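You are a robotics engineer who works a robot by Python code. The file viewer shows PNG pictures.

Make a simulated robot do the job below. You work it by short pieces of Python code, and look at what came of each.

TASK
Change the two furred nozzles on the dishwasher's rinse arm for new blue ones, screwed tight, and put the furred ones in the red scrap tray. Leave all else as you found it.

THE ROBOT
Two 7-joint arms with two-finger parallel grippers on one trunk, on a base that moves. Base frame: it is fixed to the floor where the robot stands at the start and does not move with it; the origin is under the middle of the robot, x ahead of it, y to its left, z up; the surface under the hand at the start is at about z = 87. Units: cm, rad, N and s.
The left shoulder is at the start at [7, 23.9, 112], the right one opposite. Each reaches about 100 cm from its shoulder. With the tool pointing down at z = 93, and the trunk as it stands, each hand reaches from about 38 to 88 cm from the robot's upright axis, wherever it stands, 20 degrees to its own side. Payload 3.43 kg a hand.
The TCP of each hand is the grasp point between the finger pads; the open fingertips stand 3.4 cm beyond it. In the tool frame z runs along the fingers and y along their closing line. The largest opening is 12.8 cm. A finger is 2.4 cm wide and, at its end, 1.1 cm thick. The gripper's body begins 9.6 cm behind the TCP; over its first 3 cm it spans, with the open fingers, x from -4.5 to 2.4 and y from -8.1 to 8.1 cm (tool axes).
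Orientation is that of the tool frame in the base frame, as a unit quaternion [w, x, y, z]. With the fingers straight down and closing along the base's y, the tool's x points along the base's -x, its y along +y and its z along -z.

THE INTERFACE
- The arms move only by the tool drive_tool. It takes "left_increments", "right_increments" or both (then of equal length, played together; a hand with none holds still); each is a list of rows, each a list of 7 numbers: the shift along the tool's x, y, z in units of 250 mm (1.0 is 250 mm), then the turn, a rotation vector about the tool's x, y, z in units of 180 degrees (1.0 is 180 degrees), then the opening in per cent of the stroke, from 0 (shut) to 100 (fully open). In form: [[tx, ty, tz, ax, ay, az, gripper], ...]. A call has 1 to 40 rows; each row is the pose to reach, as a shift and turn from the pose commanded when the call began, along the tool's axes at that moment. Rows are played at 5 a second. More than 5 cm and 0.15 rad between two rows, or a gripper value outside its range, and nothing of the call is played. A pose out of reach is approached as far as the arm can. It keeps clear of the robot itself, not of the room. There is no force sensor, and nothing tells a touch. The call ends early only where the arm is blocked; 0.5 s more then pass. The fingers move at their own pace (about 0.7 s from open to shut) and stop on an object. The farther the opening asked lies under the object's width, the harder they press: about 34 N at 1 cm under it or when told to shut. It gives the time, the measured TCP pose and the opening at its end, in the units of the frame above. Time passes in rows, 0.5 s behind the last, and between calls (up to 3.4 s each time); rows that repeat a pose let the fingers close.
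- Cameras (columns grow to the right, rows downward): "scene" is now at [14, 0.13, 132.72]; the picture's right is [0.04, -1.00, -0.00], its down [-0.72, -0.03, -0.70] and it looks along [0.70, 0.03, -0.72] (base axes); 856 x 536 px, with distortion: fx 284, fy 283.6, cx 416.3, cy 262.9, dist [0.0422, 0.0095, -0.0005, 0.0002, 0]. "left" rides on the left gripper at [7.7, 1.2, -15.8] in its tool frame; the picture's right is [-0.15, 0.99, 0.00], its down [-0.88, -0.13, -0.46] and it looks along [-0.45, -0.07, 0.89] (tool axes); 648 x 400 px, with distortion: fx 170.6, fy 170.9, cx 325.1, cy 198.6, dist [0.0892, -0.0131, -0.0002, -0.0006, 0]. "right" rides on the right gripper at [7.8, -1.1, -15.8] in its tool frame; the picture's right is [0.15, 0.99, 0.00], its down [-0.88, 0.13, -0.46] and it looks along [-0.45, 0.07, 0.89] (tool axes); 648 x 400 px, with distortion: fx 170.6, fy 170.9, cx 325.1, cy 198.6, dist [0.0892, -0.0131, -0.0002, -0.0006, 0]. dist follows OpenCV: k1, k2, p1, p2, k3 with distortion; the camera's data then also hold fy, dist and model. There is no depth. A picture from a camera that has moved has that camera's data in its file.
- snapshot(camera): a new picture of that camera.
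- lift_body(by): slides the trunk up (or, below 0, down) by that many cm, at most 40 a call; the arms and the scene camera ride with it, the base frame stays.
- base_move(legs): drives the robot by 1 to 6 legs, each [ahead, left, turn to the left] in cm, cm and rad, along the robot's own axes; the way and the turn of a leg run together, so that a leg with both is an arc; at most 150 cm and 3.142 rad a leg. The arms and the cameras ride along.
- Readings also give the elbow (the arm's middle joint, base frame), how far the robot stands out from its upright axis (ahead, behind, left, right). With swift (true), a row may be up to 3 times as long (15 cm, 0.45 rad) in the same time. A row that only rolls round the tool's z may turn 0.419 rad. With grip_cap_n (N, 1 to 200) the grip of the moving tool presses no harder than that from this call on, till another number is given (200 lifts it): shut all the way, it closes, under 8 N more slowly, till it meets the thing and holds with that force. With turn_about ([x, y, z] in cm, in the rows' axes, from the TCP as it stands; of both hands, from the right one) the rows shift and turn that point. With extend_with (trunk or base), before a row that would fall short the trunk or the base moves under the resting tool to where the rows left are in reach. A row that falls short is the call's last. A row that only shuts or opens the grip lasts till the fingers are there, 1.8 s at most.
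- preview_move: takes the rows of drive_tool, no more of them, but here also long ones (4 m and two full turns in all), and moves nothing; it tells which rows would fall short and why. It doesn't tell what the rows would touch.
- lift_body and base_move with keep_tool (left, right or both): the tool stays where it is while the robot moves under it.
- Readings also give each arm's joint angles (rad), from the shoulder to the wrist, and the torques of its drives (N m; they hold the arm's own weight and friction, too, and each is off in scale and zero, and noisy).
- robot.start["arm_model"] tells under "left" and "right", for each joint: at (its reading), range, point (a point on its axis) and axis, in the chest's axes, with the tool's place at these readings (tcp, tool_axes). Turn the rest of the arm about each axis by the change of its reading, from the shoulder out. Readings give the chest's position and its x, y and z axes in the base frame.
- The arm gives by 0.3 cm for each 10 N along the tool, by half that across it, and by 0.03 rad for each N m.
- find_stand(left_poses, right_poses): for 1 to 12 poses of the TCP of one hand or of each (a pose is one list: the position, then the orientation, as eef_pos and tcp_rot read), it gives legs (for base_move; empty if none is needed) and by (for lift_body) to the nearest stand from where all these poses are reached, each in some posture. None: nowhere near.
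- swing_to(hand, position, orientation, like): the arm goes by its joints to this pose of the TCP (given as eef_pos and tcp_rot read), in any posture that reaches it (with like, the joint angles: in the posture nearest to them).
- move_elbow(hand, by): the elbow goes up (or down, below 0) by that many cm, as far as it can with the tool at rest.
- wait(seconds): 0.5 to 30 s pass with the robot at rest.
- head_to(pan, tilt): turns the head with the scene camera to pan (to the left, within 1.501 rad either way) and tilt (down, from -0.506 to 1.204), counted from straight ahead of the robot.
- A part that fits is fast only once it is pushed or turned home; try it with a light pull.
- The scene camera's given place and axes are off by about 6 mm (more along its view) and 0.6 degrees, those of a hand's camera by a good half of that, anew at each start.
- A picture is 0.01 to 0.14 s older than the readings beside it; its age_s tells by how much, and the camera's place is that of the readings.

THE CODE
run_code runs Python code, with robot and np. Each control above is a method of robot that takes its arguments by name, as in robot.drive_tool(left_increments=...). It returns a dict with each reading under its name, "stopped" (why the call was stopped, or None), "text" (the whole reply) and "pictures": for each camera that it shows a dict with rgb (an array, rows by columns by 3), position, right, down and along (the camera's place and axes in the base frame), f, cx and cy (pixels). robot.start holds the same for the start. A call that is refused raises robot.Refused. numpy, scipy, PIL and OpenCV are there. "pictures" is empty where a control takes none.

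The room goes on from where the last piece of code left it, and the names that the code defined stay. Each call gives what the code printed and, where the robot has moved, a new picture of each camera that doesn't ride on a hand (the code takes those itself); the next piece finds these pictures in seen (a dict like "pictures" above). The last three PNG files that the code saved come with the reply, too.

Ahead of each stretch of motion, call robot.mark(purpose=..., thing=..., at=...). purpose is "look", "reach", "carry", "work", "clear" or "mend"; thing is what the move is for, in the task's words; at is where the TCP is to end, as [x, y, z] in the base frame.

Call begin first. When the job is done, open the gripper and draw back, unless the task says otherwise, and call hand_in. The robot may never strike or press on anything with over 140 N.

Request:
begin()

```text
The code runs in /workdir/runs/start0.
time_s: 0.0
left_eef_pos: [52.18, 1.74, 107.56]
left_tcp_rot: [-0.001, -0.001, 1.0, 0.001]
left_opening: 12.83
left_joint angles: [1.868, 0.326, -1.419, 1.785, -1.243, 1.744, -1.63]
left_joint torques: [24.66, 0.64, 10.62, -1.59, 0.01, 0.07, -0.01]
left_elbow: [46.39, 34.45, 124.67]
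right_eef_pos: [47.71, -36.81, 112.42]
right_tcp_rot: [-0.002, 0.0, 1.0, 0.001]
right_opening: 12.82
right_joint angles: [1.922, 1.073, -1.318, 1.958, -1.175, 2.011, -2.145]
right_joint torques: [16.86, -6.96, 6.54, -2.51, 0.17, 0.05, 0.0]
right_elbow: [28.5, -60.16, 120.65]
trunk travel left (down, up): [-60.0, 34.0]
robot x, y, heading: [-0.03, 0.0, 0.002]
stands out: [57.6, 29.9, 40.9, 68.2]
chest position: [0.48, -0.15, 111.96]
chest axes: [[1.0, 0.0, -0.0039], [0.0, 1.0, 0.0013], [0.0039, -0.0013, 1.0]]
head pan, tilt: [0.037, 0.796]
at 0 s; pictures: scene
```

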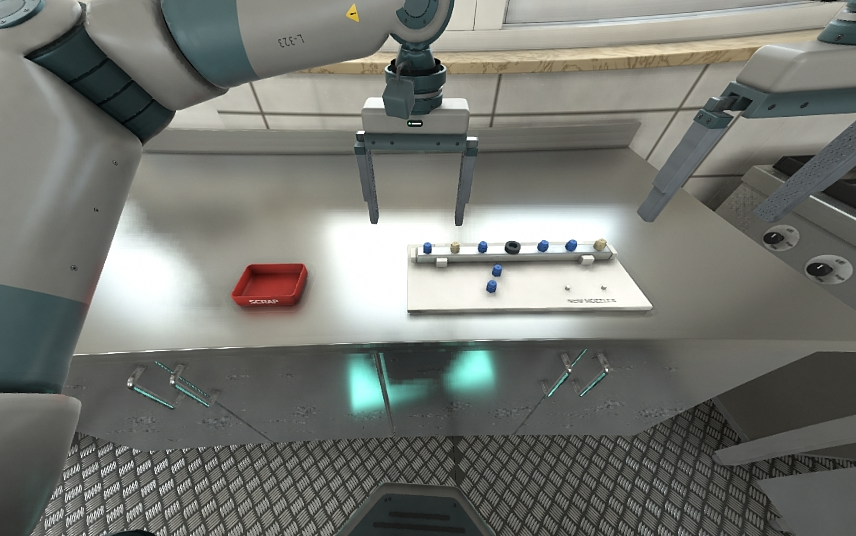

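```python
from PIL import Image
import cv2, json
print(robot.start.keys())
print(robot.start['arm_model'])
P={}
for c in ['scene','left','right']:
    r=robot.snapshot(camera=c)
    p=r['pictures'][c]; P[c]=p
    print(c,{k:v for k,v in p.items() if k!='rgb'})
im=Image.fromarray(P['scene']['rgb']).crop((390,210,670,330)).resize((1680,720),Image.BICUBIC); im.save('a.png')
Image.fromarray(P['left']['rgb']).resize((1296,800),Image.BICUBIC).save('l.png')
Image.fromarray(P['right']['rgb']).resize((1296,800),Image.BICUBIC).save('r.png')
```

```text
dict_keys(['stopped', 'text', 'time_s', 'left_eef_pos', 'left_tcp_rot', 'left_opening', 'left_joint angles', 'left_joint torques', 'left_elbow', 'right_eef_pos', 'right_tcp_rot', 'right_opening', 'right_joint angles', 'right_joint torques', 'right_elbow', 'trunk travel left (down, up)', 'robot x, y, heading', 'stands out', 'chest position', 'chest axes', 'head pan, tilt', 'pictures', 'arm_model'])
{'left': {'at': [1.86715, 0.32603, -1.4186, 1.786, -1.24233, 1.74393, -1.63031], 'range': [[-1.15192, 2.96706], [-0.40143, 2.56563], [-2.56563, 2.56563], [0.03491, 2.51327], [-2.86234, 2.86234], [-2.00713, 2.00713], [-3.00197, 3.00197]], 'point': [[6.56, 16.48, 0.04], [6.56, 24.09, 0.03], [18.2, 28.22, 3.62], [46.17, 34.78, 12.79], [49.87, 24.56, 15.73], [51.21, 2.06, 19.72], [51.25, 2.05, 14.23]], 'axis': [[0.0, -1.0, 0.0013], [-0.2957, 0.0013, 0.9553], [-0.9049, -0.3207, -0.2797], [0.3387, -0.1449, -0.9297], [-0.0585, 0.9829, -0.1745], [0.9981, 0.0607, 0.0071], [-0.0072, 0.0017, 1.0]], 'slides': [False, False, False, False, False, False, False], 'tcp': [51.38, 2.02, -3.87], 'tool_axes': [[-1.0, -0.0012, -0.0072], [-0.0012, 1.0, -0.0018], [0.0072, -0.0017, -1.0]]}, 'right': {'at': [1.92248, 1.07425, -1.31755, 1.95826, -1.17426, 2.01097,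 -2.14571], 'range': [[-1.15192, 2.96706], [-0.40143, 2.56563], [-2.56563, 2.56563], [0.03491, 2.51327], [-2.86234, 2.86234], [-2.00713, 2.00713], [-3.00197, 3.00197]], 'point': [[6.56, -16.18, 0.08], [6.56, -23.79, 0.09], [12.3, -35.09, 2.24], [28.02, -59.94, 8.98], [35.51, -53.84, 14.75], [46.71, -36.45, 24.55], [46.75, -36.46, 19.05]], 'axis': [[0.0, -1.0, 0.0013], [0.3481, -0.0013, -0.9375], [0.4467, -0.879, 0.167], [-0.5435, -0.1183, 0.831], [0.4892, 0.7599, 0.4281], [-0.8391, 0.5439, -0.0065], [0.0067, -0.0017, -1.0]], 'slides': [False, False, False, False, False, False, False], 'tcp': [46.87, -36.49, 0.95], 'tool_axes': [[-1.0, 0.0002, -0.0067], [0.0002, 1.0, -0.0017], [0.0067, -0.0017, -1.0]]}}
scene {'position': array([1.4000e+01, 1.3000e-01, 1.3272e+02]), 'right': array([ 0.0365, -0.9993, -0.0015]), 'down': array([-0.7173, -0.0251, -0.6963]), 'along': array([ 0.6958,  0.0265, -0.7177]), 'f': 284.0, 'cx': 416.3, 'cy': 262.9, 'fy': 283.6, 'dist': array([ 0.0422,  0.0095, -0.0005,  0.0002,  0.    ]), 'model': 'radial', 'age_s': 0.036}
left {'position': array([ 44.42,   2.98, 123.52]), 'right': array([ 1.440e-01,  9.896e-01, -1.000e-04]), 'down': array([ 0.8813, -0.1282,  0.455 ]), 'along': array([ 0.4503, -0.0656, -0.8904]), 'f': 170.6, 'cx': 325.1, 'cy': 198.6, 'fy': 170.9, 'dist': array([ 0.0892, -0.0131, -0.0002, -0.0006,  0.    ]), 'model': 'radial', 'age_s': 0.033}
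right {'position': array([ 40.05, -37.98, 128.28]), 'right': array([-0.1455,  0.9894,  0.0014]), 'down': array([0.8808, 0.1289, 0.4557]), 'along': array([ 0.4507,  0.0675, -0.8901]), 'f': 170.6, 'cx': 325.1, 'cy': 198.6, 'fy': 170.9, 'dist': array([ 0.0892, -0.0131, -0.0002, -0.0006,  0.    ]), 'model': 'radial', 'age_s': 0.048}
at 0 s; pictures: a.png, l.png, r.png
```

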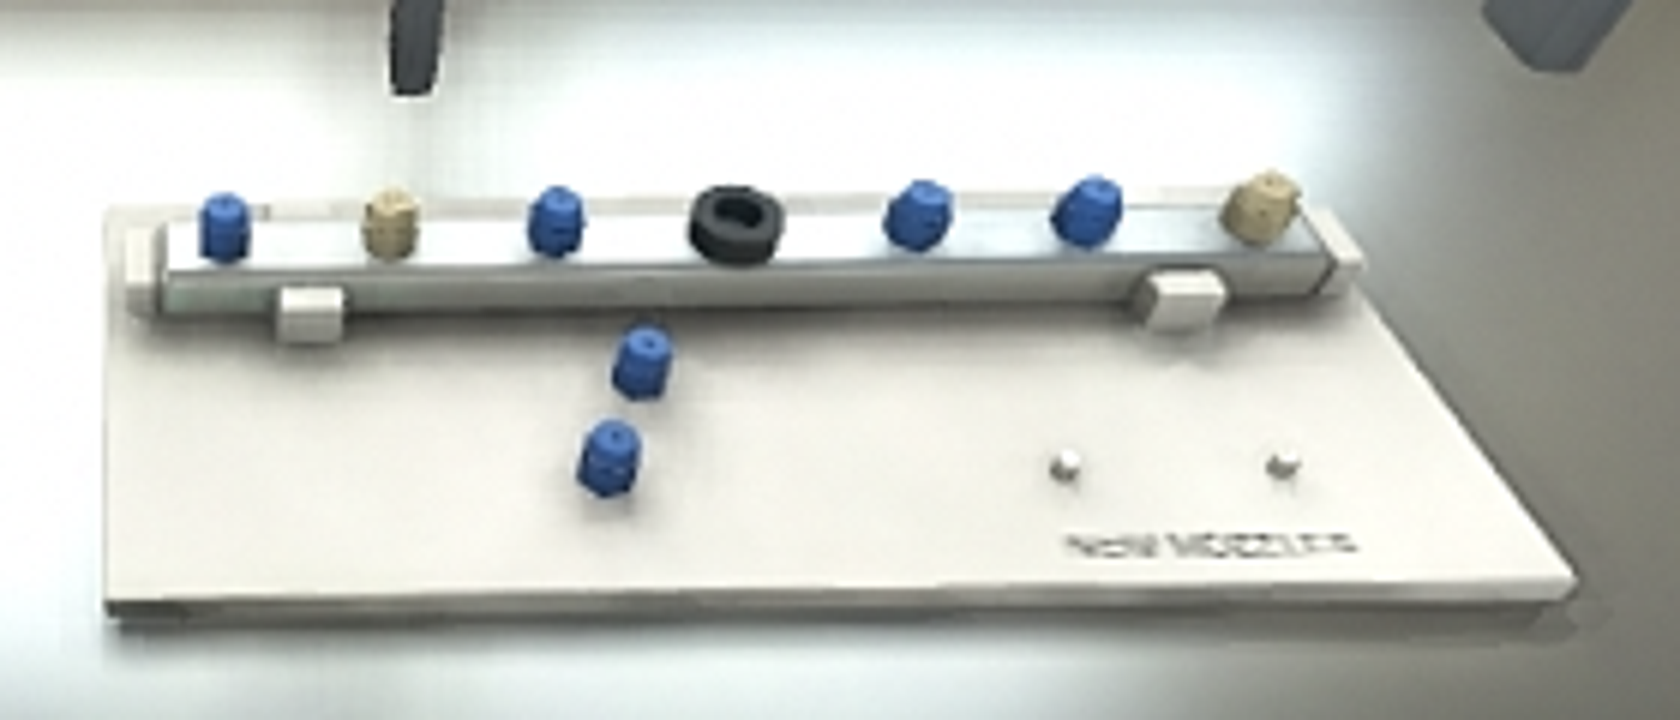

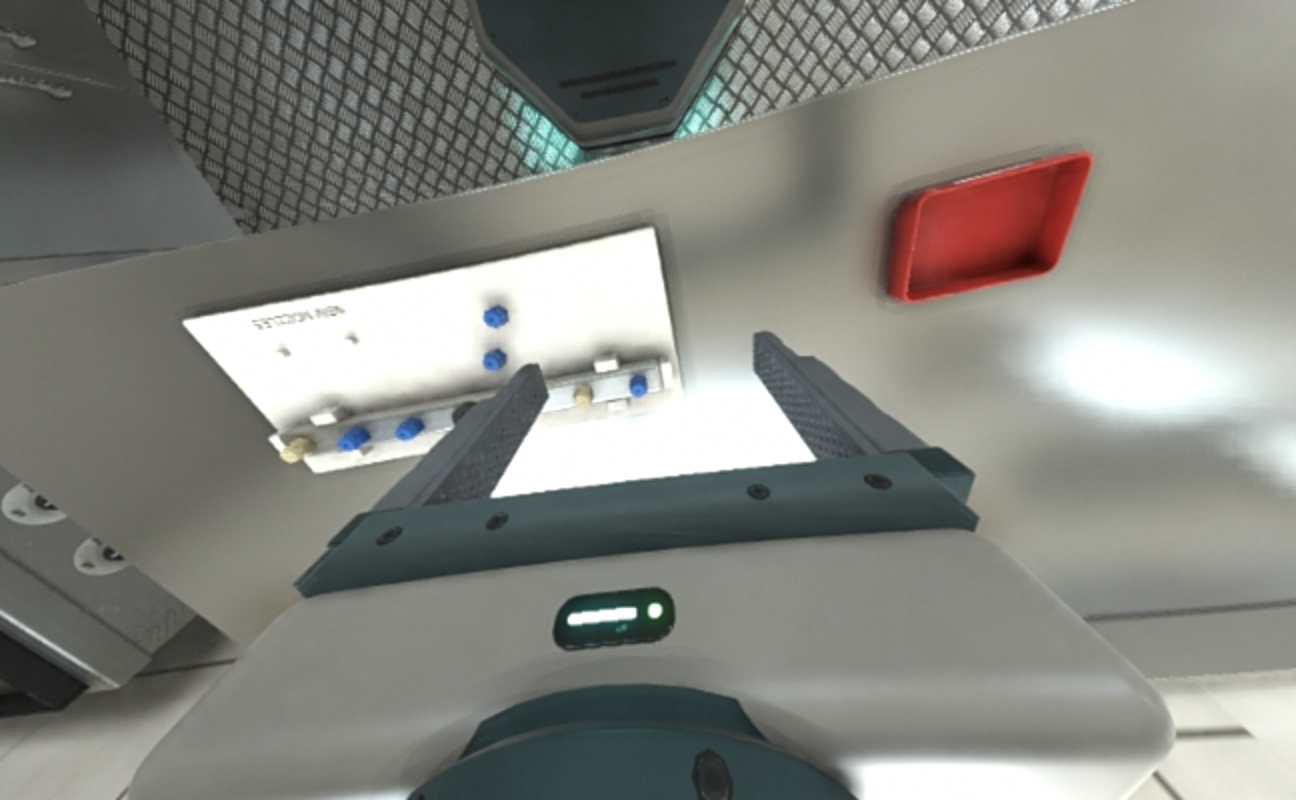

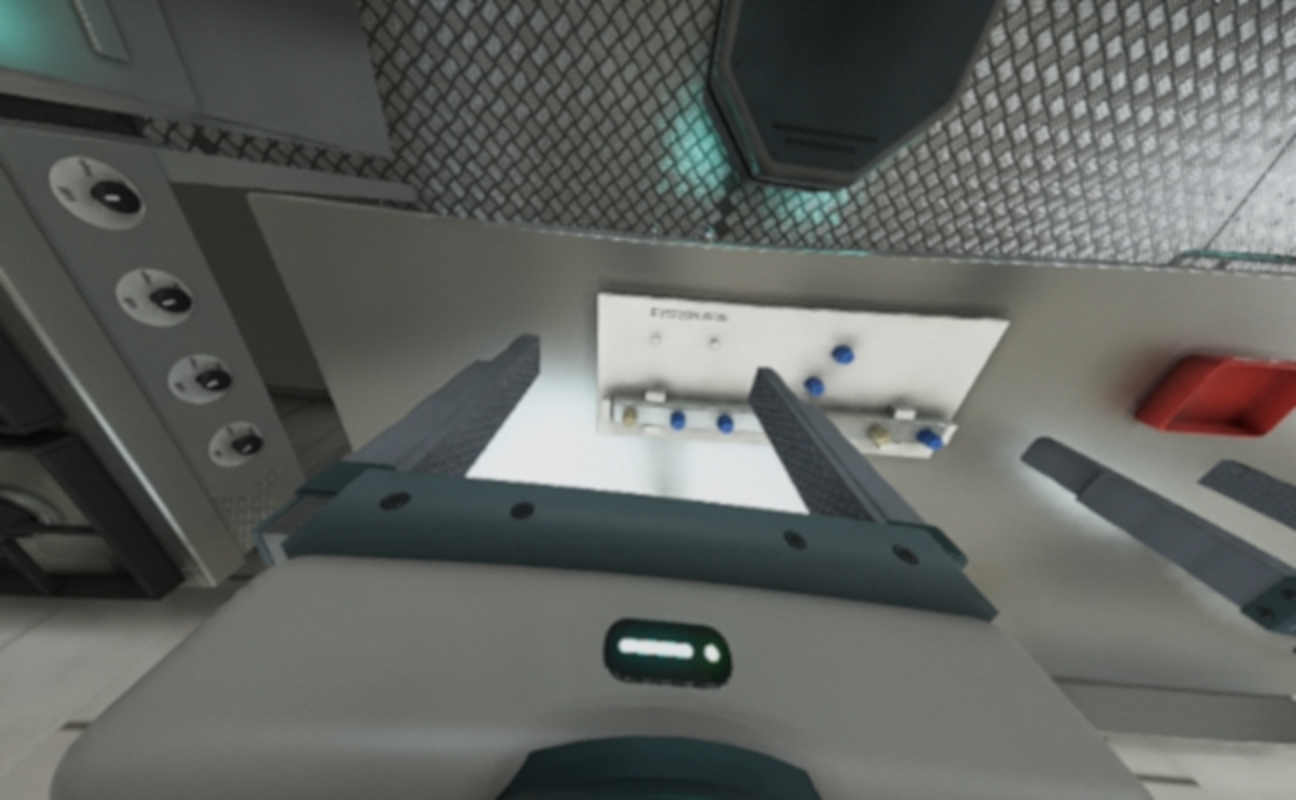

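```python
def zoom(p,box,s,name,grid=10):
    from PIL import ImageDraw
    im=Image.fromarray(p['rgb']).crop(box); im=im.resize((im.width*s,im.height*s),Image.BICUBIC)
    d=ImageDraw.Draw(im)
    if grid:
        for x in range((box[0]//grid+1)*grid,box[2],grid):
            X=(x-box[0]+0.5)*s; d.line([(X,0),(X,8)],fill=(255,0,0)); 
            if x%(2*grid)==0: d.text((X+2,8),str(x),fill=(255,0,0))
        for y in range((box[1]//grid+1)*grid,box[3],grid):
            Y=(y-box[1]+0.5)*s; d.line([(0,Y),(8,Y)],fill=(255,0,0)); d.text((10,Y-5),str(y),fill=(255,0,0))
    im.save(name)
def K(p): return np.array([[p['f'],0,p['cx']],[0,p['fy'],p['cy']],[0,0,1]])
def Rc(p): return np.array([p['right'],p['down'],p['along']])
def ray(p,uv):
    n=cv2.undistortPointsIter(np.array([[uv]],float),K(p),np.array(p['dist']),None,None,(cv2.TERM_CRITERIA_COUNT|cv2.TERM_CRITERIA_EPS,100,1e-9))[0,0]
    d=Rc(p).T@np.array([n[0],n[1],1]); return np.array(p['position']),d/np.linalg.norm(d)
def onz(p,uv,z):
    o,d=ray(p,uv); return o+d*(z-o[2])/d[2]
def proj(p,X):
    X=np.atleast_2d(np.array(X,float)); Xc=(X-p['position'])@Rc(p).T
    return cv2.projectPoints(Xc,np.zeros(3),np.zeros(3),K(p),np.array(p['dist']))[0][:,0]
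def tri(obs):
    A=np.zeros((3,3));b=np.zeros(3);rs=[ray(p,uv) for p,uv in obs]
    for o,d in rs:
        M=np.eye(3)-np.outer(d,d);A+=M;b+=M@o
    X=np.linalg.solve(A,b)
    return X,[round(float(np.linalg.norm(np.cross(X-o,d))),2) for o,d in rs]
np.set_printoptions(precision=3,suppress=True)
def blobs(p,kind,minA=8):
    rgb=p['rgb'].astype(int);r,g,b=rgb[...,0],rgb[...,1],rgb[...,2]
    if kind=='blue': m=(b-r>45)&(b-g>25)
    else: m=(r-b>30)&(g-b>20)&(r-g<40)
    n,l,s,c=cv2.connectedComponentsWithStats(m.astype(np.uint8))
    return [(c[i].round(1),s[i].tolist()) for i in range(1,n) if s[i,4]>=minA]
for c in P:
    for k in ['blue','tan']:
        print(c,k,[b for b in blobs(P[c],k) if b[0][1]>120])
zoom(P['left'],(80,100,360,250),6,'l.png')
zoom(P['right'],(285,135,515,240),7,'r.png')
zoom(P['scene'],(400,230,540,305),12,'a.png')
```

```text
scene blue [(array([571.3, 244.7]), [566, 239, 11, 12, 101]), (array([482.4, 246.1]), [479, 241, 8, 11, 77]), (array([542.8, 245.1]), [538, 240, 11, 11, 89]), (array([426.8, 246.8]), [424, 242, 7, 11, 65]), (array([496.6, 269.4]), [493, 265, 9, 10, 72]), (array([491.2, 285.3]), [487, 280, 9, 12, 80])]
scene tan [(array([600.6, 243.2]), [597, 239, 8, 9, 58]), (array([454.5, 245.3]), [452, 242, 7, 8, 43])]
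left blue [(array([247.2, 158.4]), [242, 154, 12, 10, 95]), (array([246.3, 180.1]), [241, 176, 11, 10, 81]), (array([318.8, 193.2]), [315, 188, 9, 11, 75]), (array([203.8, 214.7]), [197, 209, 15, 12, 113]), (array([176.2, 219.5]), [169, 214, 16, 12, 133])]
left tan [(array([291.1, 198.5]), [288, 194, 7, 10, 57]), (array([147.1, 225.2]), [140, 220, 15, 11, 108])]
right blue [(array([421.9, 177.9]), [418, 175, 9, 7, 53]), (array([407.5, 193.7]), [404, 191, 8, 7, 42]), (array([338.6, 210.6]), [336, 207, 6, 8, 41]), (array([362.6, 212.3]), [360, 209, 7, 8, 41]), (array([465.3, 220.2]), [460, 217, 11, 8, 62])]
right tan [(array([441., 219.]), [439, 218, 5, 3, 13])]
at 0 s; pictures: l.png, r.png, a.png
```

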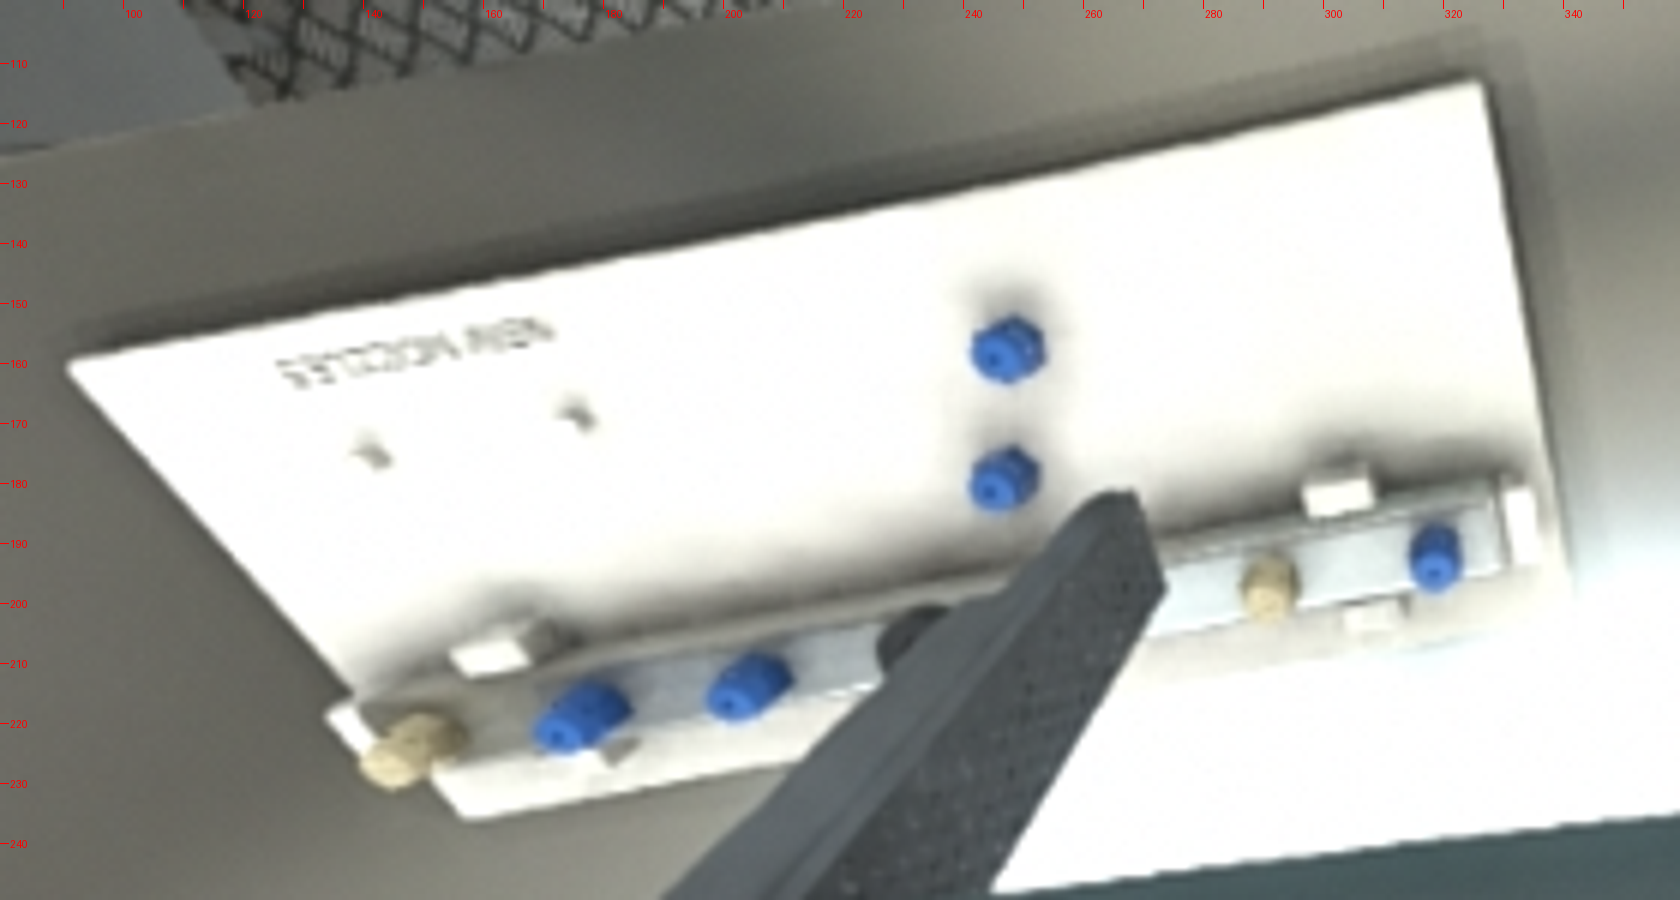

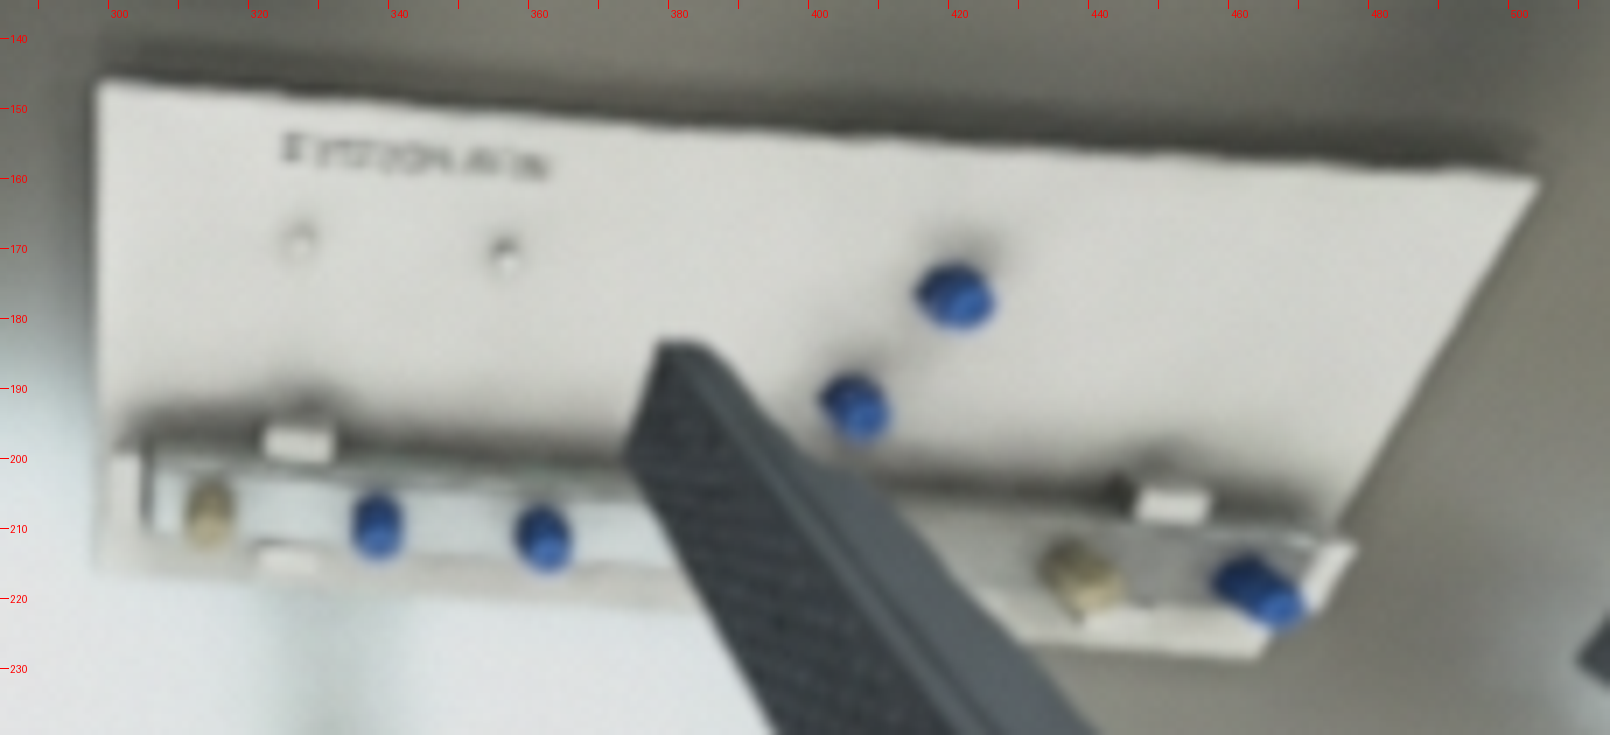

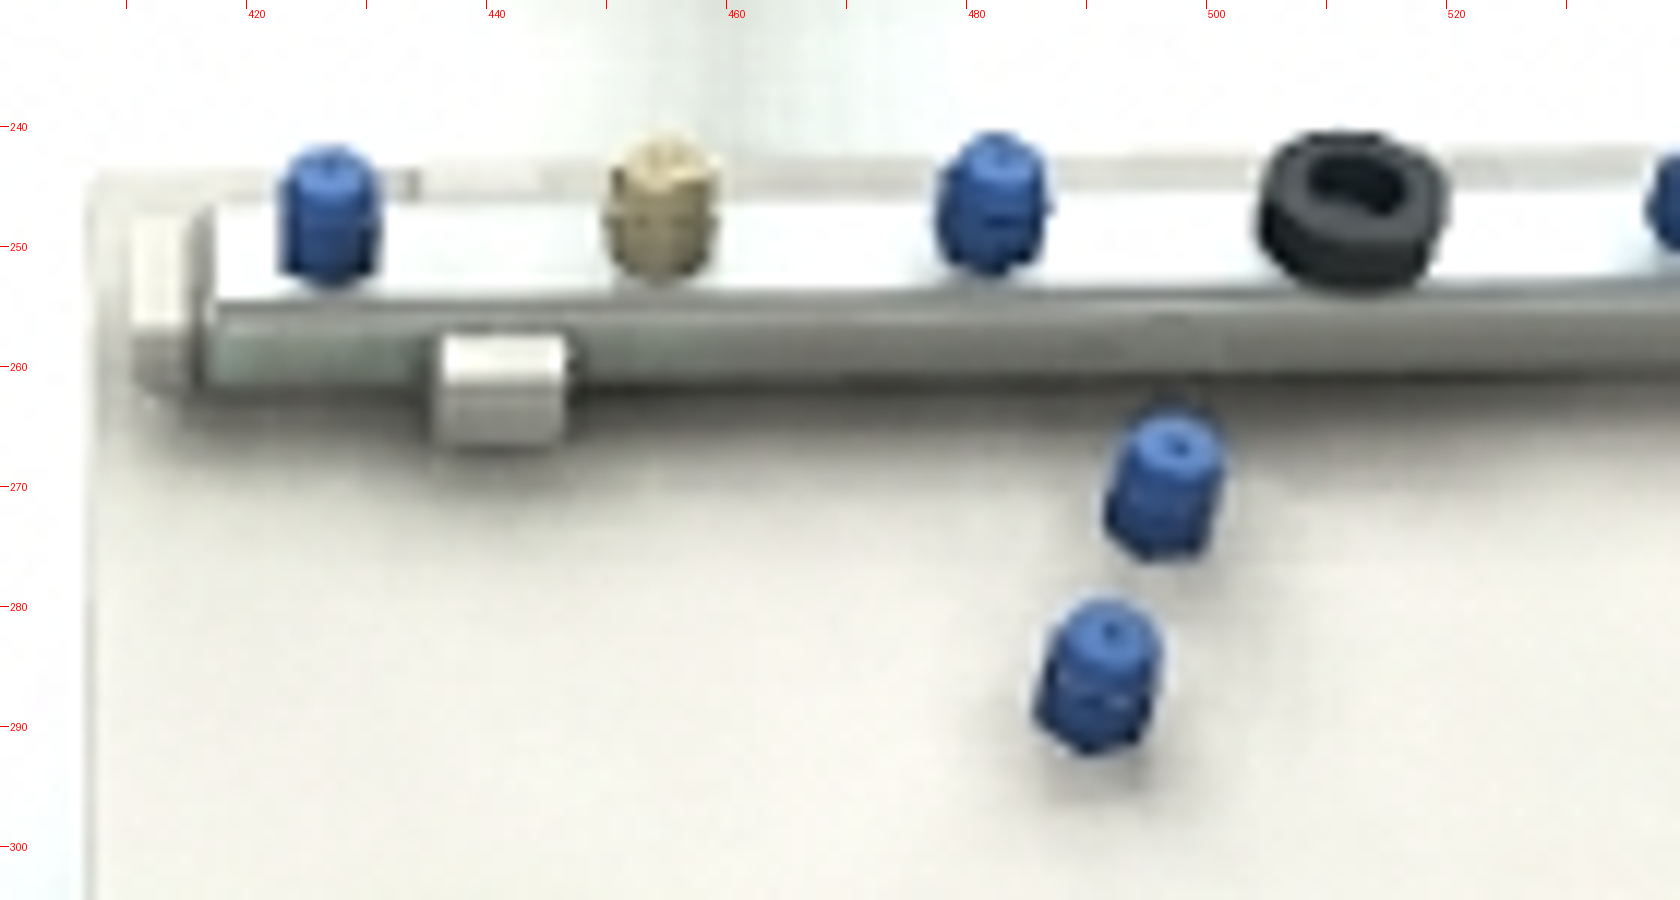

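```python
S,L,Rr=P['scene'],P['left'],P['right']
pts={
'n1':[(S,(426.8,243.3)),(L,(318.5,194.8)),(Rr,(467.8,221.5))],
'n2':[(S,(454.9,242.6)),(L,(290.8,200.4)),(Rr,(441.5,219.5))],
'n5':[(S,(544.3,241.6)),(L,(201.3,216.9)),(Rr,(362.8,213.6))],
'n6':[(S,(573.3,240.6)),(L,(172.3,222.3)),(Rr,(338.6,211.8))],
'n7':[(S,(602,240)),(L,(143.5,227.8)),(Rr,(314.5,210))],
'sA':[(S,(497.5,266.6)),(L,(244.4,181.3)),(Rr,(408.3,194.6))],
'sB':[(S,(492.1,282.1)),(L,(244.9,159.2)),(Rr,(423.2,178.2))],
'bFL':[(S,(407.5,310)),(L,(326,113)),(Rr,(504.5,160))],
'bFR':[(S,(652.5,306.5)),(L,(90.5,160.5)),(Rr,(298.5,146))],
'bBL':[(S,(407,244)),(L,(341.5,200)),(Rr,(464.5,228.5))],
}
for k,v in pts.items(): print(k,*tri(v), tri(v[1:])[0], tri(v[:2])[0])
zoom(S,(220,250,320,320),12,'a.png'); zoom(L,(430,65,560,160),10,'l.png'); zoom(S,(530,230,670,320),12,'r.png')
```

```text
n1 [59.199 -0.441 92.349] [0.13, 0.1, 0.18] [59.18  -0.51  92.512] [59.179 -0.463 92.225]
n2 [59.706 -6.38  92.221] [0.08, 0.06, 0.14] [59.709 -6.384 92.298] [59.673 -6.401 92.149]
n5 [ 60.866 -25.452  92.151] [0.2, 0.12, 0.22] [ 60.856 -25.464  92.343] [ 60.743 -25.444  92.125]
n6 [ 61.185 -31.46   92.273] [0.18, 0.12, 0.2] [ 61.169 -31.461  92.447] [ 61.034 -31.398  92.299]
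n7 [ 61.528 -37.382  92.316] [0.21, 0.14, 0.18] [ 61.499 -37.367  92.528] [ 61.378 -37.298  92.353]
sA [ 55.128 -15.193  90.035] [0.19, 0.18, 0.24] [ 55.124 -15.26   90.249] [ 54.946 -15.156  90.094]
sB [ 50.73  -13.428  90.096] [0.14, 0.14, 0.13] [ 50.731 -13.501  90.248] [ 50.617 -13.393  90.17 ]
bFL [44.994  3.057 88.092] [0.15, 0.02, 0.13] [45.042  3.058 88.236] [45.023  3.031 87.814]
bFR [ 47.961 -42.861  87.759] [0.21, 0.19, 0.15] [ 47.963 -42.834  88.014] [ 47.808 -42.664  87.916]
bBL [63.511  4.166 88.141] [0.14, 0.26, 0.39] [63.481  4.095 88.331] [63.148  4.135 88.284]
at 0 s; pictures: a.png, l.png, r.png
```

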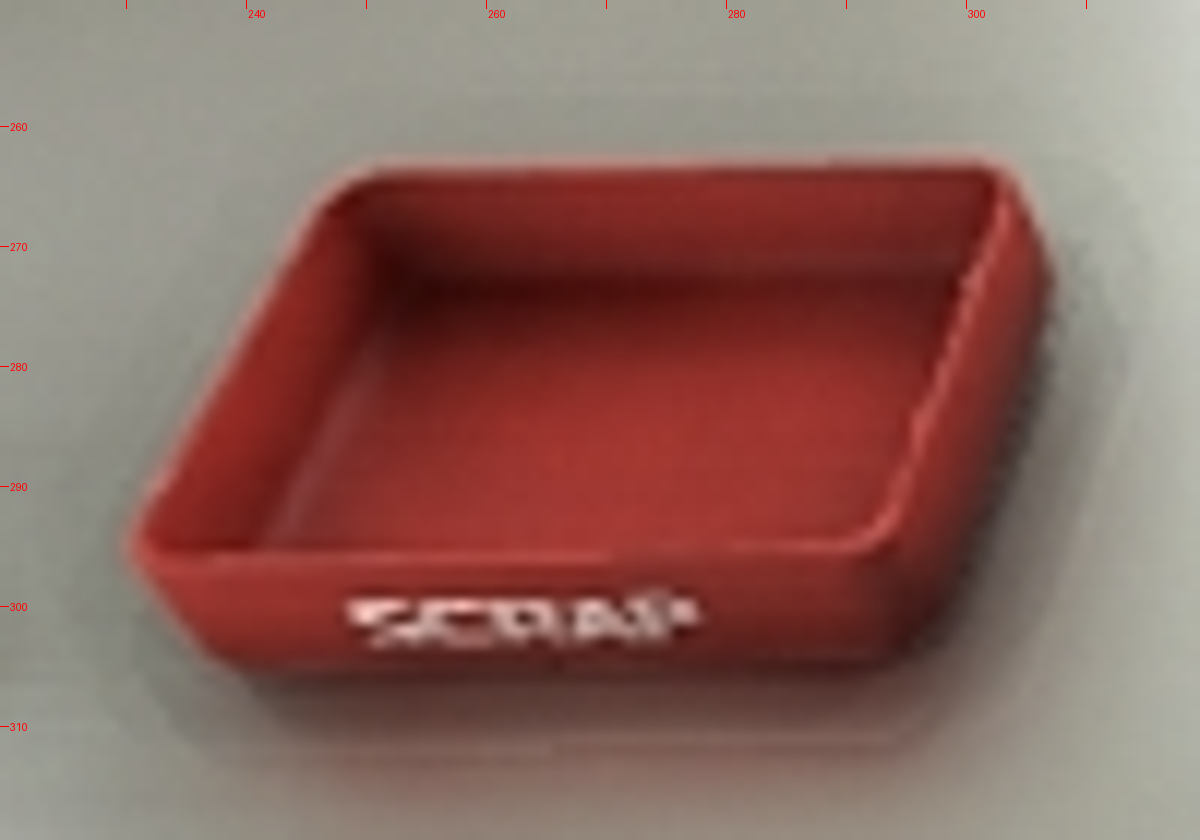

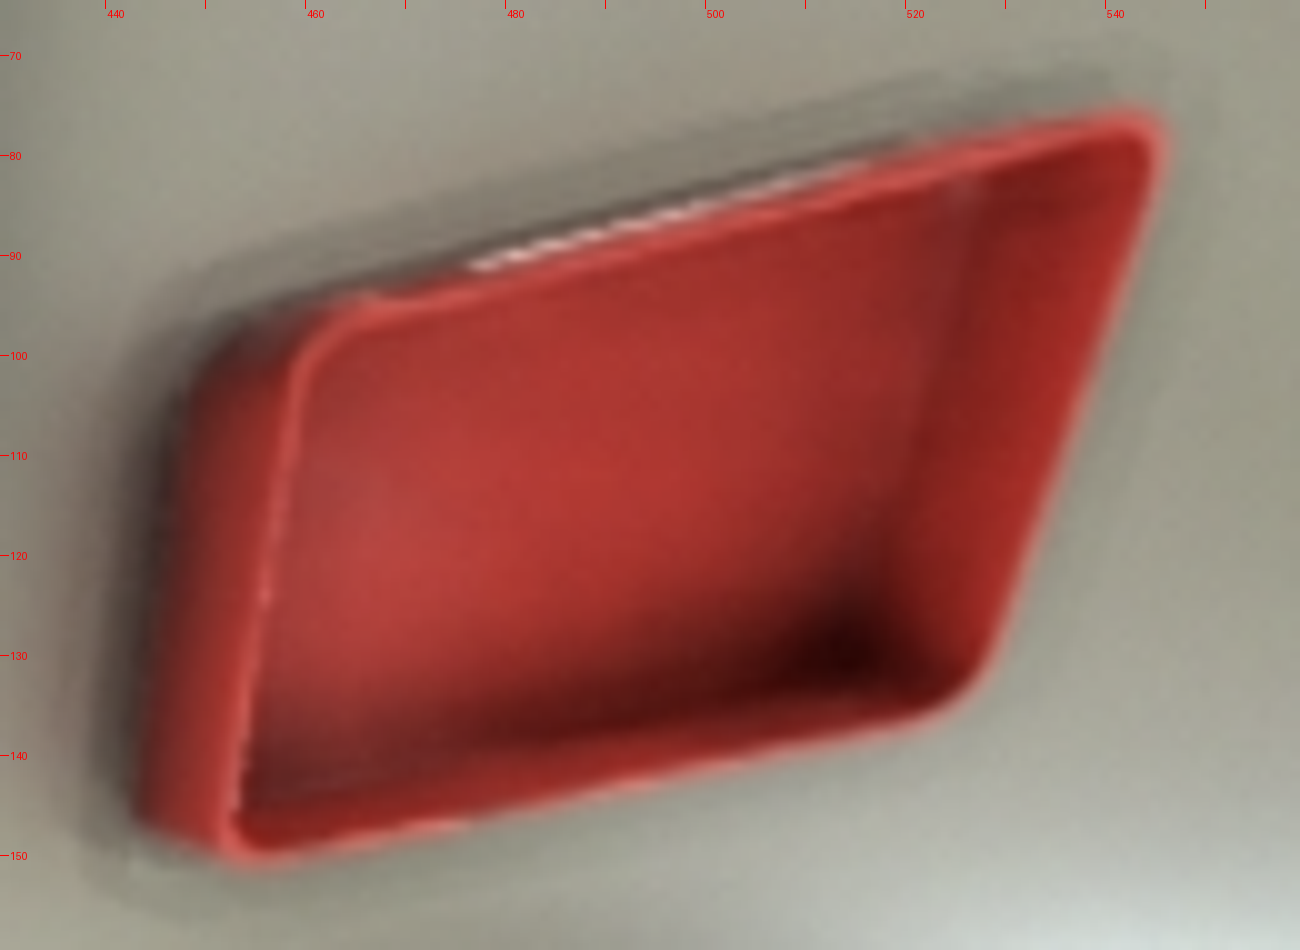

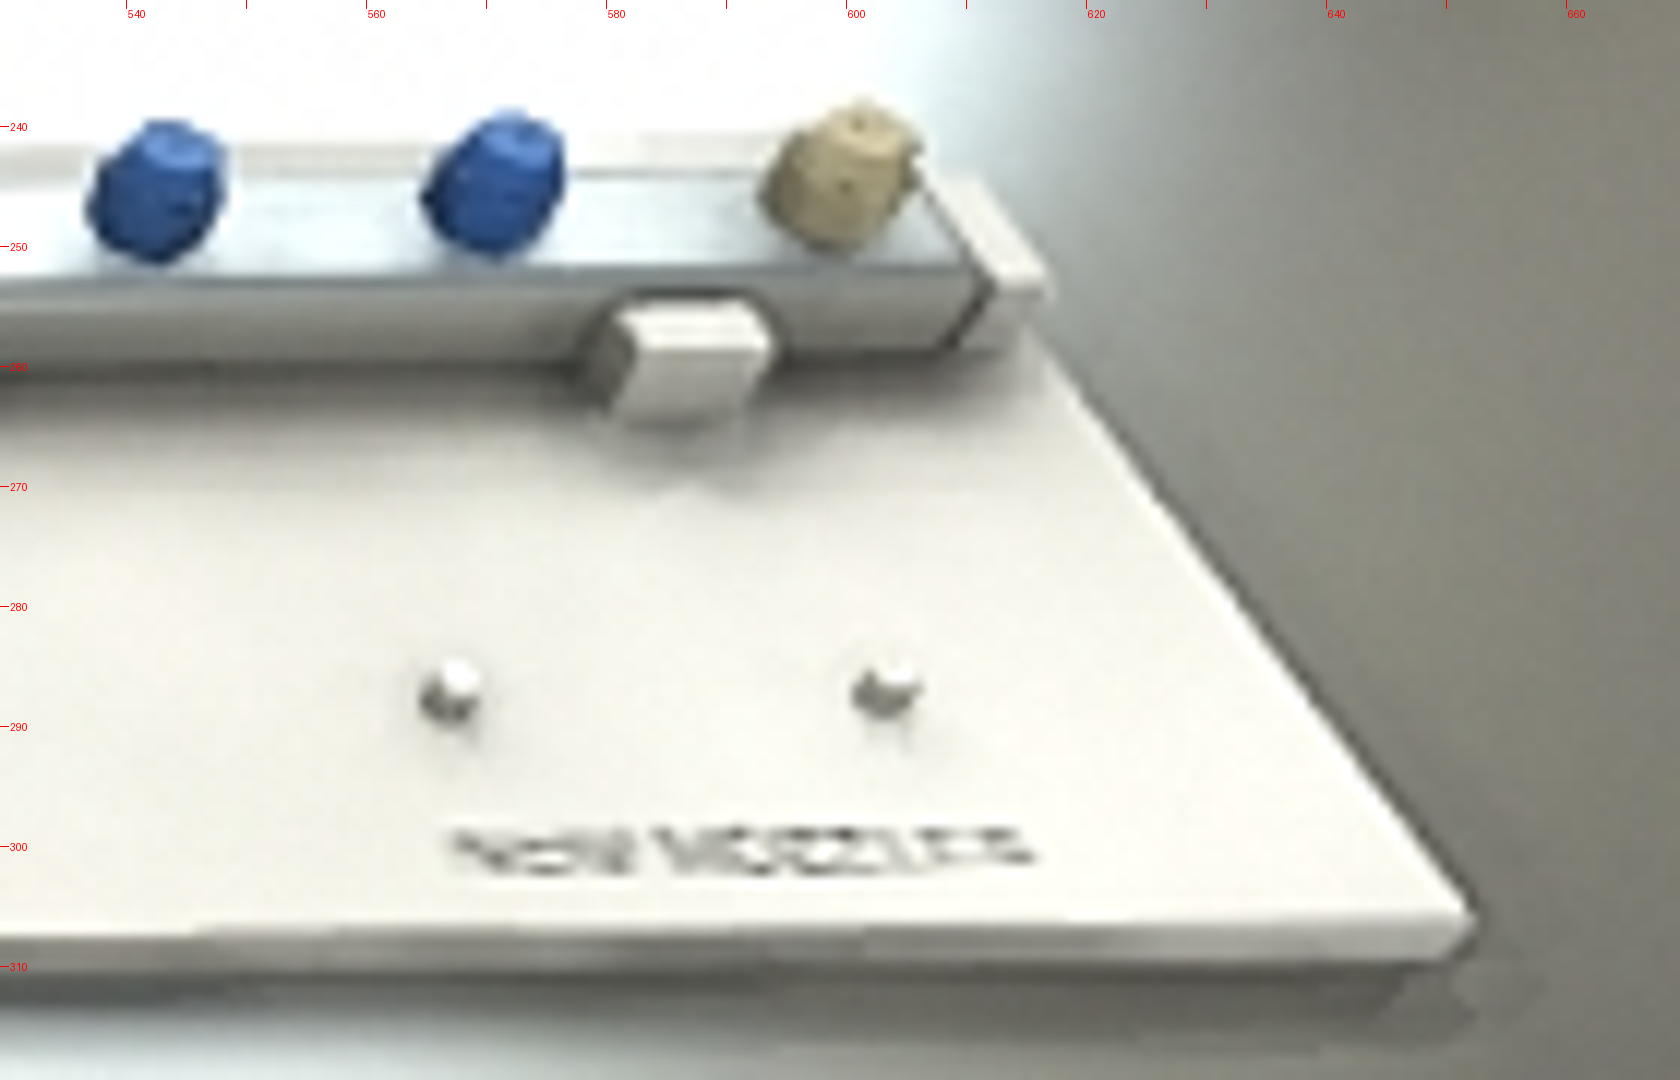

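```python
from scipy.spatial.transform import Rotation as Ro
for k,v in {'tFL':[(S,(230.5,295.5)),(L,(545,76.5))],'tFR':[(S,(293,294.5)),(L,(461,97))],'tBR':[(S,(303,263)),(L,(453,150))],'tBL':[(S,(248,264)),(L,(526,134.5))]}.items(): print(k,*tri(v))
def q2R(q): return Ro.from_quat([q[1],q[2],q[3],q[0]]).as_matrix()
def R2q(R): q=Ro.from_matrix(R).as_quat(); return [q[3],q[0],q[1],q[2]]
R0=np.diag([-1.,1,-1])
def Rz(a): return Ro.from_rotvec([0,0,a]).as_matrix()
def Ryaw(a): return Rz(a)@R0
def yawof(R): M=R@R0.T; return np.arctan2(M[1,0]-M[0,1],M[0,0]+M[1,1])
st=robot.start; last=st
CMD={h:dict(p=np.array(st[h+'_eef_pos'],float),R=q2R(st[h+'_tcp_rot']),yaw=0.0,g=12.8) for h in ['left','right']}
AM=st['arm_model']
def fk(h,q,rd):
    m=AM[h]; R=np.eye(3); t=np.zeros(3)
    for i in range(7):
        a=np.array(m['axis'][i]);a=a/np.linalg.norm(a);p=np.array(m['point'][i])
        Ri=Ro.from_rotvec(a*(q[i]-m['at'][i])).as_matrix(); ti=p-Ri@p
        t=R@ti+t; R=R@Ri
    C=np.array(rd['chest axes']).T; c=np.array(rd['chest position'])
    return C@(R@np.array(m['tcp'])+t)+c, C@R@np.array(m['tool_axes']).T
def mkrows(h,poses):
    c=CMD[h]; rows=[]
    for p,yaw,g in poses:
        d=c['R'].T@(np.array(p)-c['p'])/25
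        rv=Ro.from_matrix(c['R'].T@Ryaw(yaw)).as_rotvec()/np.pi
        rows.append([*map(float,d),*map(float,rv),float(np.clip(g/12.8*100,0,100))])
    return rows
def line(a,b,dmax=3.0,amax=0.14,n=None,ease=True):
    pa,ya,ga=a;pb,yb,gb=b;pa=np.array(pa,float);pb=np.array(pb,float)
    k=1.0
    if n is None: n=max(1,int(np.ceil(max(np.linalg.norm(pb-pa)/dmax,abs(yb-ya)/amax)-1e-9)))
    return [(pa+(pb-pa)*s,ya+(yb-ya)*s,ga+(gb-ga)*s) for s in np.arange(1,n+1)/n]
def cur(h): c=CMD[h]; return (c['p'].copy(),c['yaw'],c['g'])
def show(h,r):
    R=q2R(r[h+'_tcp_rot']); c=CMD[h]
    e=Ro.from_matrix(R@c['R'].T).as_rotvec()
    print(f"t={r['time_s']} {h} pos",np.array(r[h+'_eef_pos']),'err',np.array(r[h+'_eef_pos'])-c['p'],'yaw %.3f'%c['yaw'],'roterr',e,'open',r[h+'_opening'],'stopped',r['stopped'])
    print('   q',r[h+'_joint angles'],'tau',r[h+'_joint torques'],'elbow',r[h+'_elbow'])
LOG=[]
def go(h,poses,quiet=False,**kw):
    global last
    rows=mkrows(h,poses)
    r=robot.drive_tool(**{h+'_increments':rows},**kw); last=r
    p,yaw,g=poses[-1]; CMD[h]=dict(p=np.array(p,float),R=Ryaw(yaw),yaw=yaw,g=g)
    LOG.append((h,dict(CMD[h]),{k:v for k,v in r.items() if k!='pictures'}))
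    if not quiet or r['stopped']: show(h,r)
    if r['stopped']: print(r['text'])
    return r
def prev(h,poses):
    r=robot.preview_move(**{h+'_increments':mkrows(h,poses)}); print(r['text']); return r
for h in CMD: print(fk(h,st[h+'_joint angles'],st)[0],st[h+'_eef_pos'])
n2=np.array([59.7,-6.38,92.3]); n7=np.array([61.5,-37.38,92.3])
a=(n2+[0,0,2],-0.8,4)
prev('left',line(cur('left'),a,n=6)+line(a,(a[0],-1.6,4),n=8))
prev('left',line(cur('left'),a,n=6)+line(a,(a[0],5.6,4),n=32))
```

```text
tFL [45.908 36.04  89.832] [0.04, 0.04]
tFR [46.367 24.674 90.013] [0.11, 0.11]
tBR [54.889 25.54  89.685] [0.06, 0.06]
tBL [54.174 36.644 89.745] [0.08, 0.08]
[ 51.893   1.882 107.927] [52.18, 1.74, 107.56]
[ 47.386 -36.609 112.655] [47.71, -36.81, 112.42]
left hand would fall short: row 11, 12, 13, 14 (row 11: joint 7 at its end (1 is at the shoulder); short by 0.0 cm and 0.052 rad; another posture of the arm reaches the last pose; with extend_with the robot looks for a place from which the rows are in reach)
left hand would fall short: row 26, 27, 28, 29, 30, 31, 32, 33, 34, 35 (row 26: joint 7 at its end (1 is at the shoulder); short by 0.2 cm and 1.85 rad; another posture of the arm reaches the last pose; with extend_with the robot looks for a place from which the rows are in reach)
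at 0 s; pictures: scene
```

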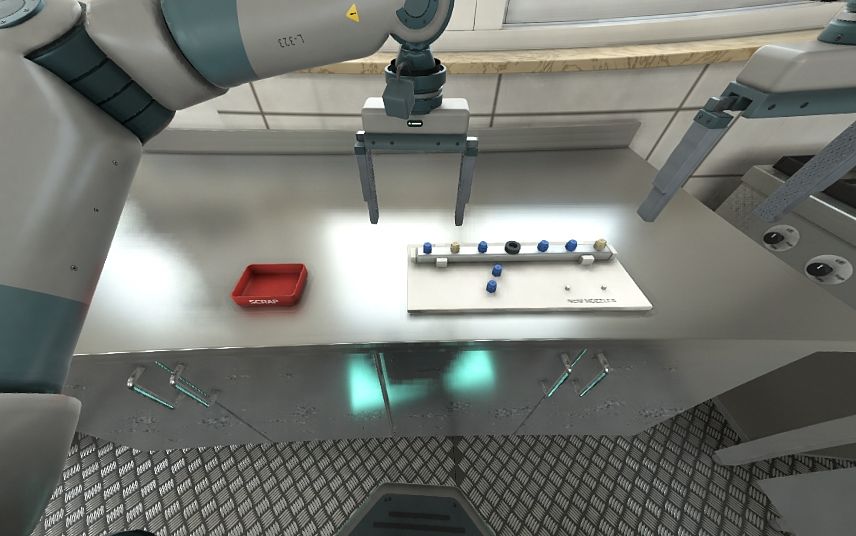

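```python
def mkrows(h,poses):
    c=CMD[h]; rows=[]; pr=np.zeros(3)
    for p,yaw,g in poses:
        d=c['R'].T@(np.array(p)-c['p'])/25
        rv=Ro.from_matrix(c['R'].T@Ryaw(yaw)).as_rotvec()
        n=np.linalg.norm(rv)
        if n>1e-9:
            u=rv/n; rv=min([u*(n+2*np.pi*k) for k in (-2,-1,0,1)],key=lambda v:np.linalg.norm(v-pr))
        pr=rv
        rows.append([*map(float,d),*map(float,rv/np.pi),float(np.clip(g/12.8*100,0,100))])
    return rows
a=(n2+[0,0,2],-0.8,4)
prev('left',line(cur('left'),a,n=6)+line(a,(a[0],5.6,4),n=32))
VIEWS=[]
def snap(c,tag=''):
    r=robot.snapshot(camera=c); p=r['pictures'][c]
    p['cam']=c; p['tag']=tag
    src=r if 'left_eef_pos' in r else last
    for h in ['left','right']:
        p[h+'_p']=np.array(src[h+'_eef_pos']); p[h+'_R']=q2R(src[h+'_tcp_rot']); p[h+'_g']=src[h+'_opening']
    VIEWS.append(p); return p
for c in P:
    p=P[c]; p['cam']=c; p['tag']='start'
    for h in ['left','right']:
        p[h+'_p']=np.array(st[h+'_eef_pos']); p[h+'_R']=q2R(st[h+'_tcp_rot']); p[h+'_g']=st[h+'_opening']
    VIEWS.append(p)
robot.mark(purpose='reach',thing='left furred nozzle',at=[59.7,-6.4,94.1])
go('left',line(cur('left'),([59.0,-5.6,100.0],-0.55,6.0),dmax=2.5))
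p=snap('left','h1'); print(len(VIEWS)-1)
zoom(p,(170,70,470,270),5,'l.png')
```

```text
left hand would fall short: row 37, 38 (row 37: joint 3, 7 at its end (1 is at the shoulder); short by 0.1 cm and 0.052 rad; another posture of the arm reaches the last pose; with extend_with the robot looks for a place from which the rows are in reach)
t=1.9 left pos [59.12 -5.66 99.71] err [ 0.12 -0.06 -0.29] yaw -0.550 roterr [ 0.003 -0.005 -0.001] open 6.04 stopped None
   q [1.719, 0.14, -1.464, 1.515, -1.436, 1.703, -2.3] tau [27.01, 1.37, 11.3, -0.95, 0.03, 0.05, -0.07] elbow [49.02, 26.68, 118.74]
3
at 2 s; pictures: scene, l.png
```

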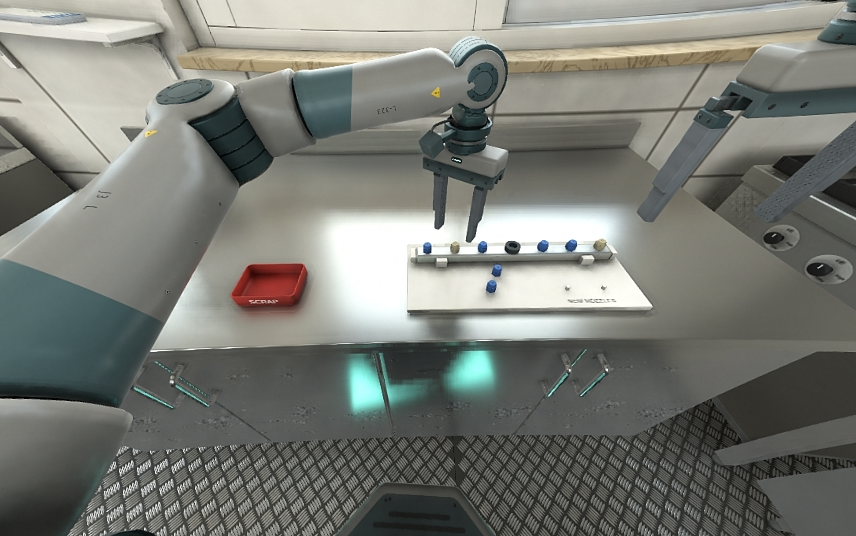

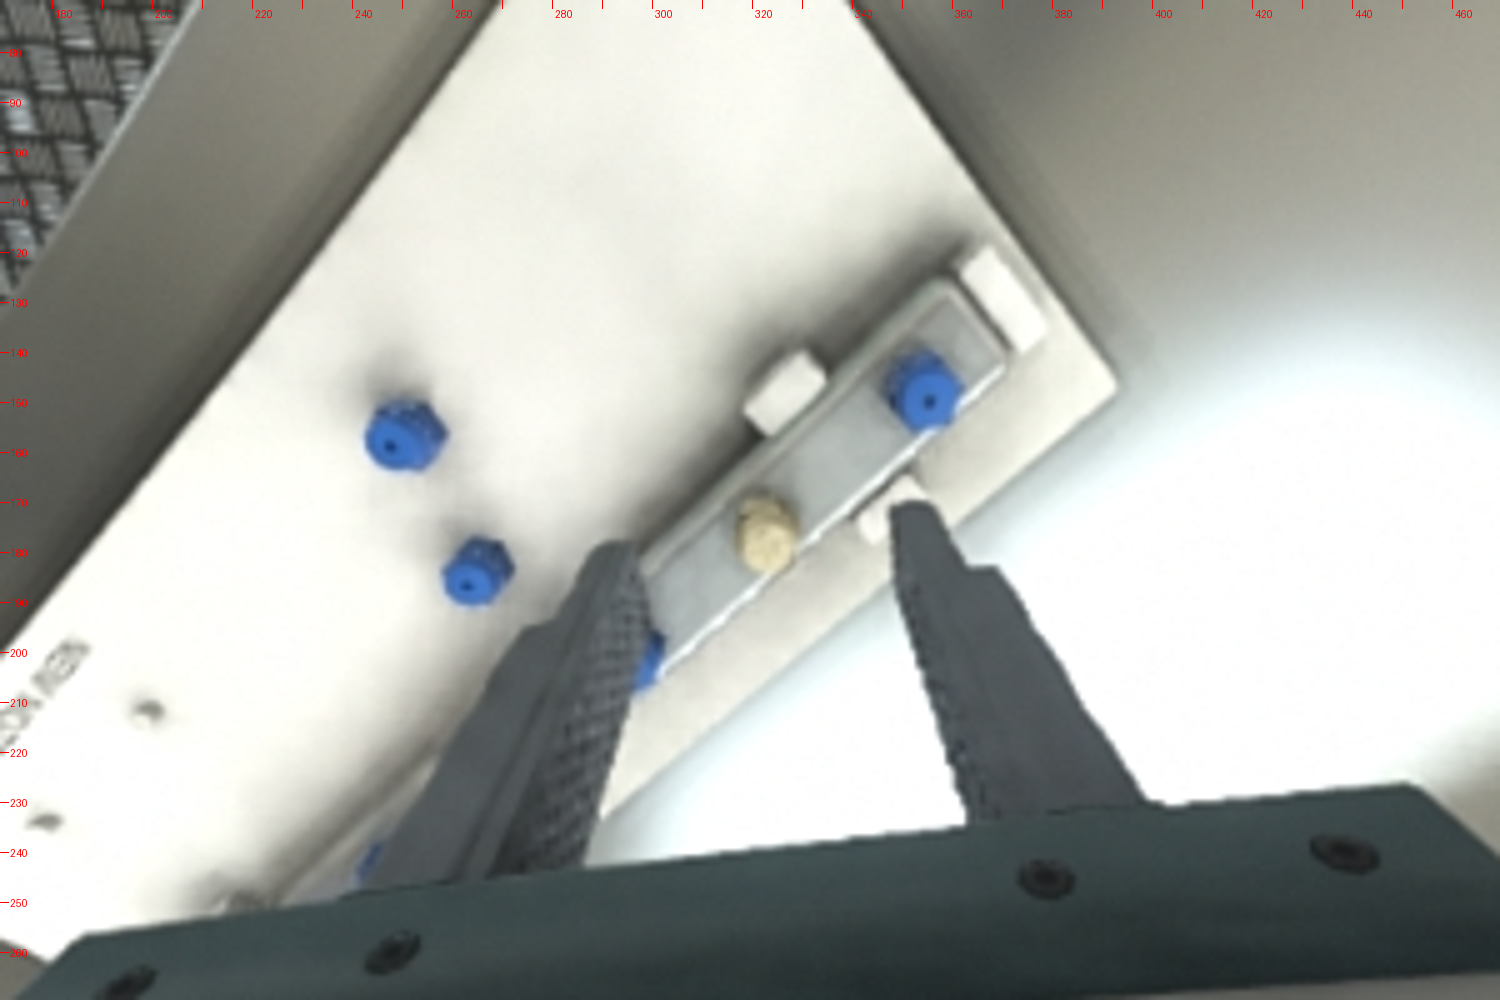

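```python
r=robot.snapshot(camera='left'); print(r['text']); print(r.keys())
def avgsnap(c,tag='',n=4):
    ps=[robot.snapshot(camera=c)['pictures'][c] for _ in range(n-1)]
    p=snap(c,tag); p['rgb']=np.mean([x['rgb'].astype(float) for x in ps+[p]],0).round().astype(np.uint8); return p
VIEWS.pop()
p=avgsnap('left','h1'); print(p['position'],p['left_p'])
def tiles(items,name,half=14,s=16,gamma=1.0):
    ims=[]
    from PIL import ImageDraw
    for p,X in items:
        u,v=proj(p,X)[0] if len(X)==3 else X
        u=int(round(u));v=int(round(v))
        a=p['rgb'][v-half:v+half,u-half:u+half]
        a=(255*(a/255.)**gamma).astype(np.uint8)
        im=Image.fromarray(a).resize((2*half*s,2*half*s),Image.LANCZOS); ImageDraw.Draw(im).text((2,2),f"{u-half},{v-half} s{s}",fill=(255,0,0)); ims.append(np.array(im))
    while len(ims)>4 and len(ims)%4: ims.append(np.zeros_like(ims[0]))
    Image.fromarray(np.vstack([np.hstack(ims[i:i+4]) for i in range(0,len(ims),4)])).save(name)
n1=np.array([59.2,-.44,92.3]); sA=np.array([55.13,-15.2,90.1]); sB=np.array([50.73,-13.43,90.1])
s1=avgsnap('scene','h1')
tiles([(p,X-[0,0,1]) for X in (n1,n2,sA,sB)]+[(s1,X-[0,0,1]) for X in (n1,n2,sA,sB)],'l.png',half=12,s=18,gamma=0.8)
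```

```text
taken
dict_keys(['stopped', 'text', 'taken', 'pictures'])
[ 52.9   -0.58 115.64] [59.12 -5.66 99.71]
at 2 s; pictures: l.png
```

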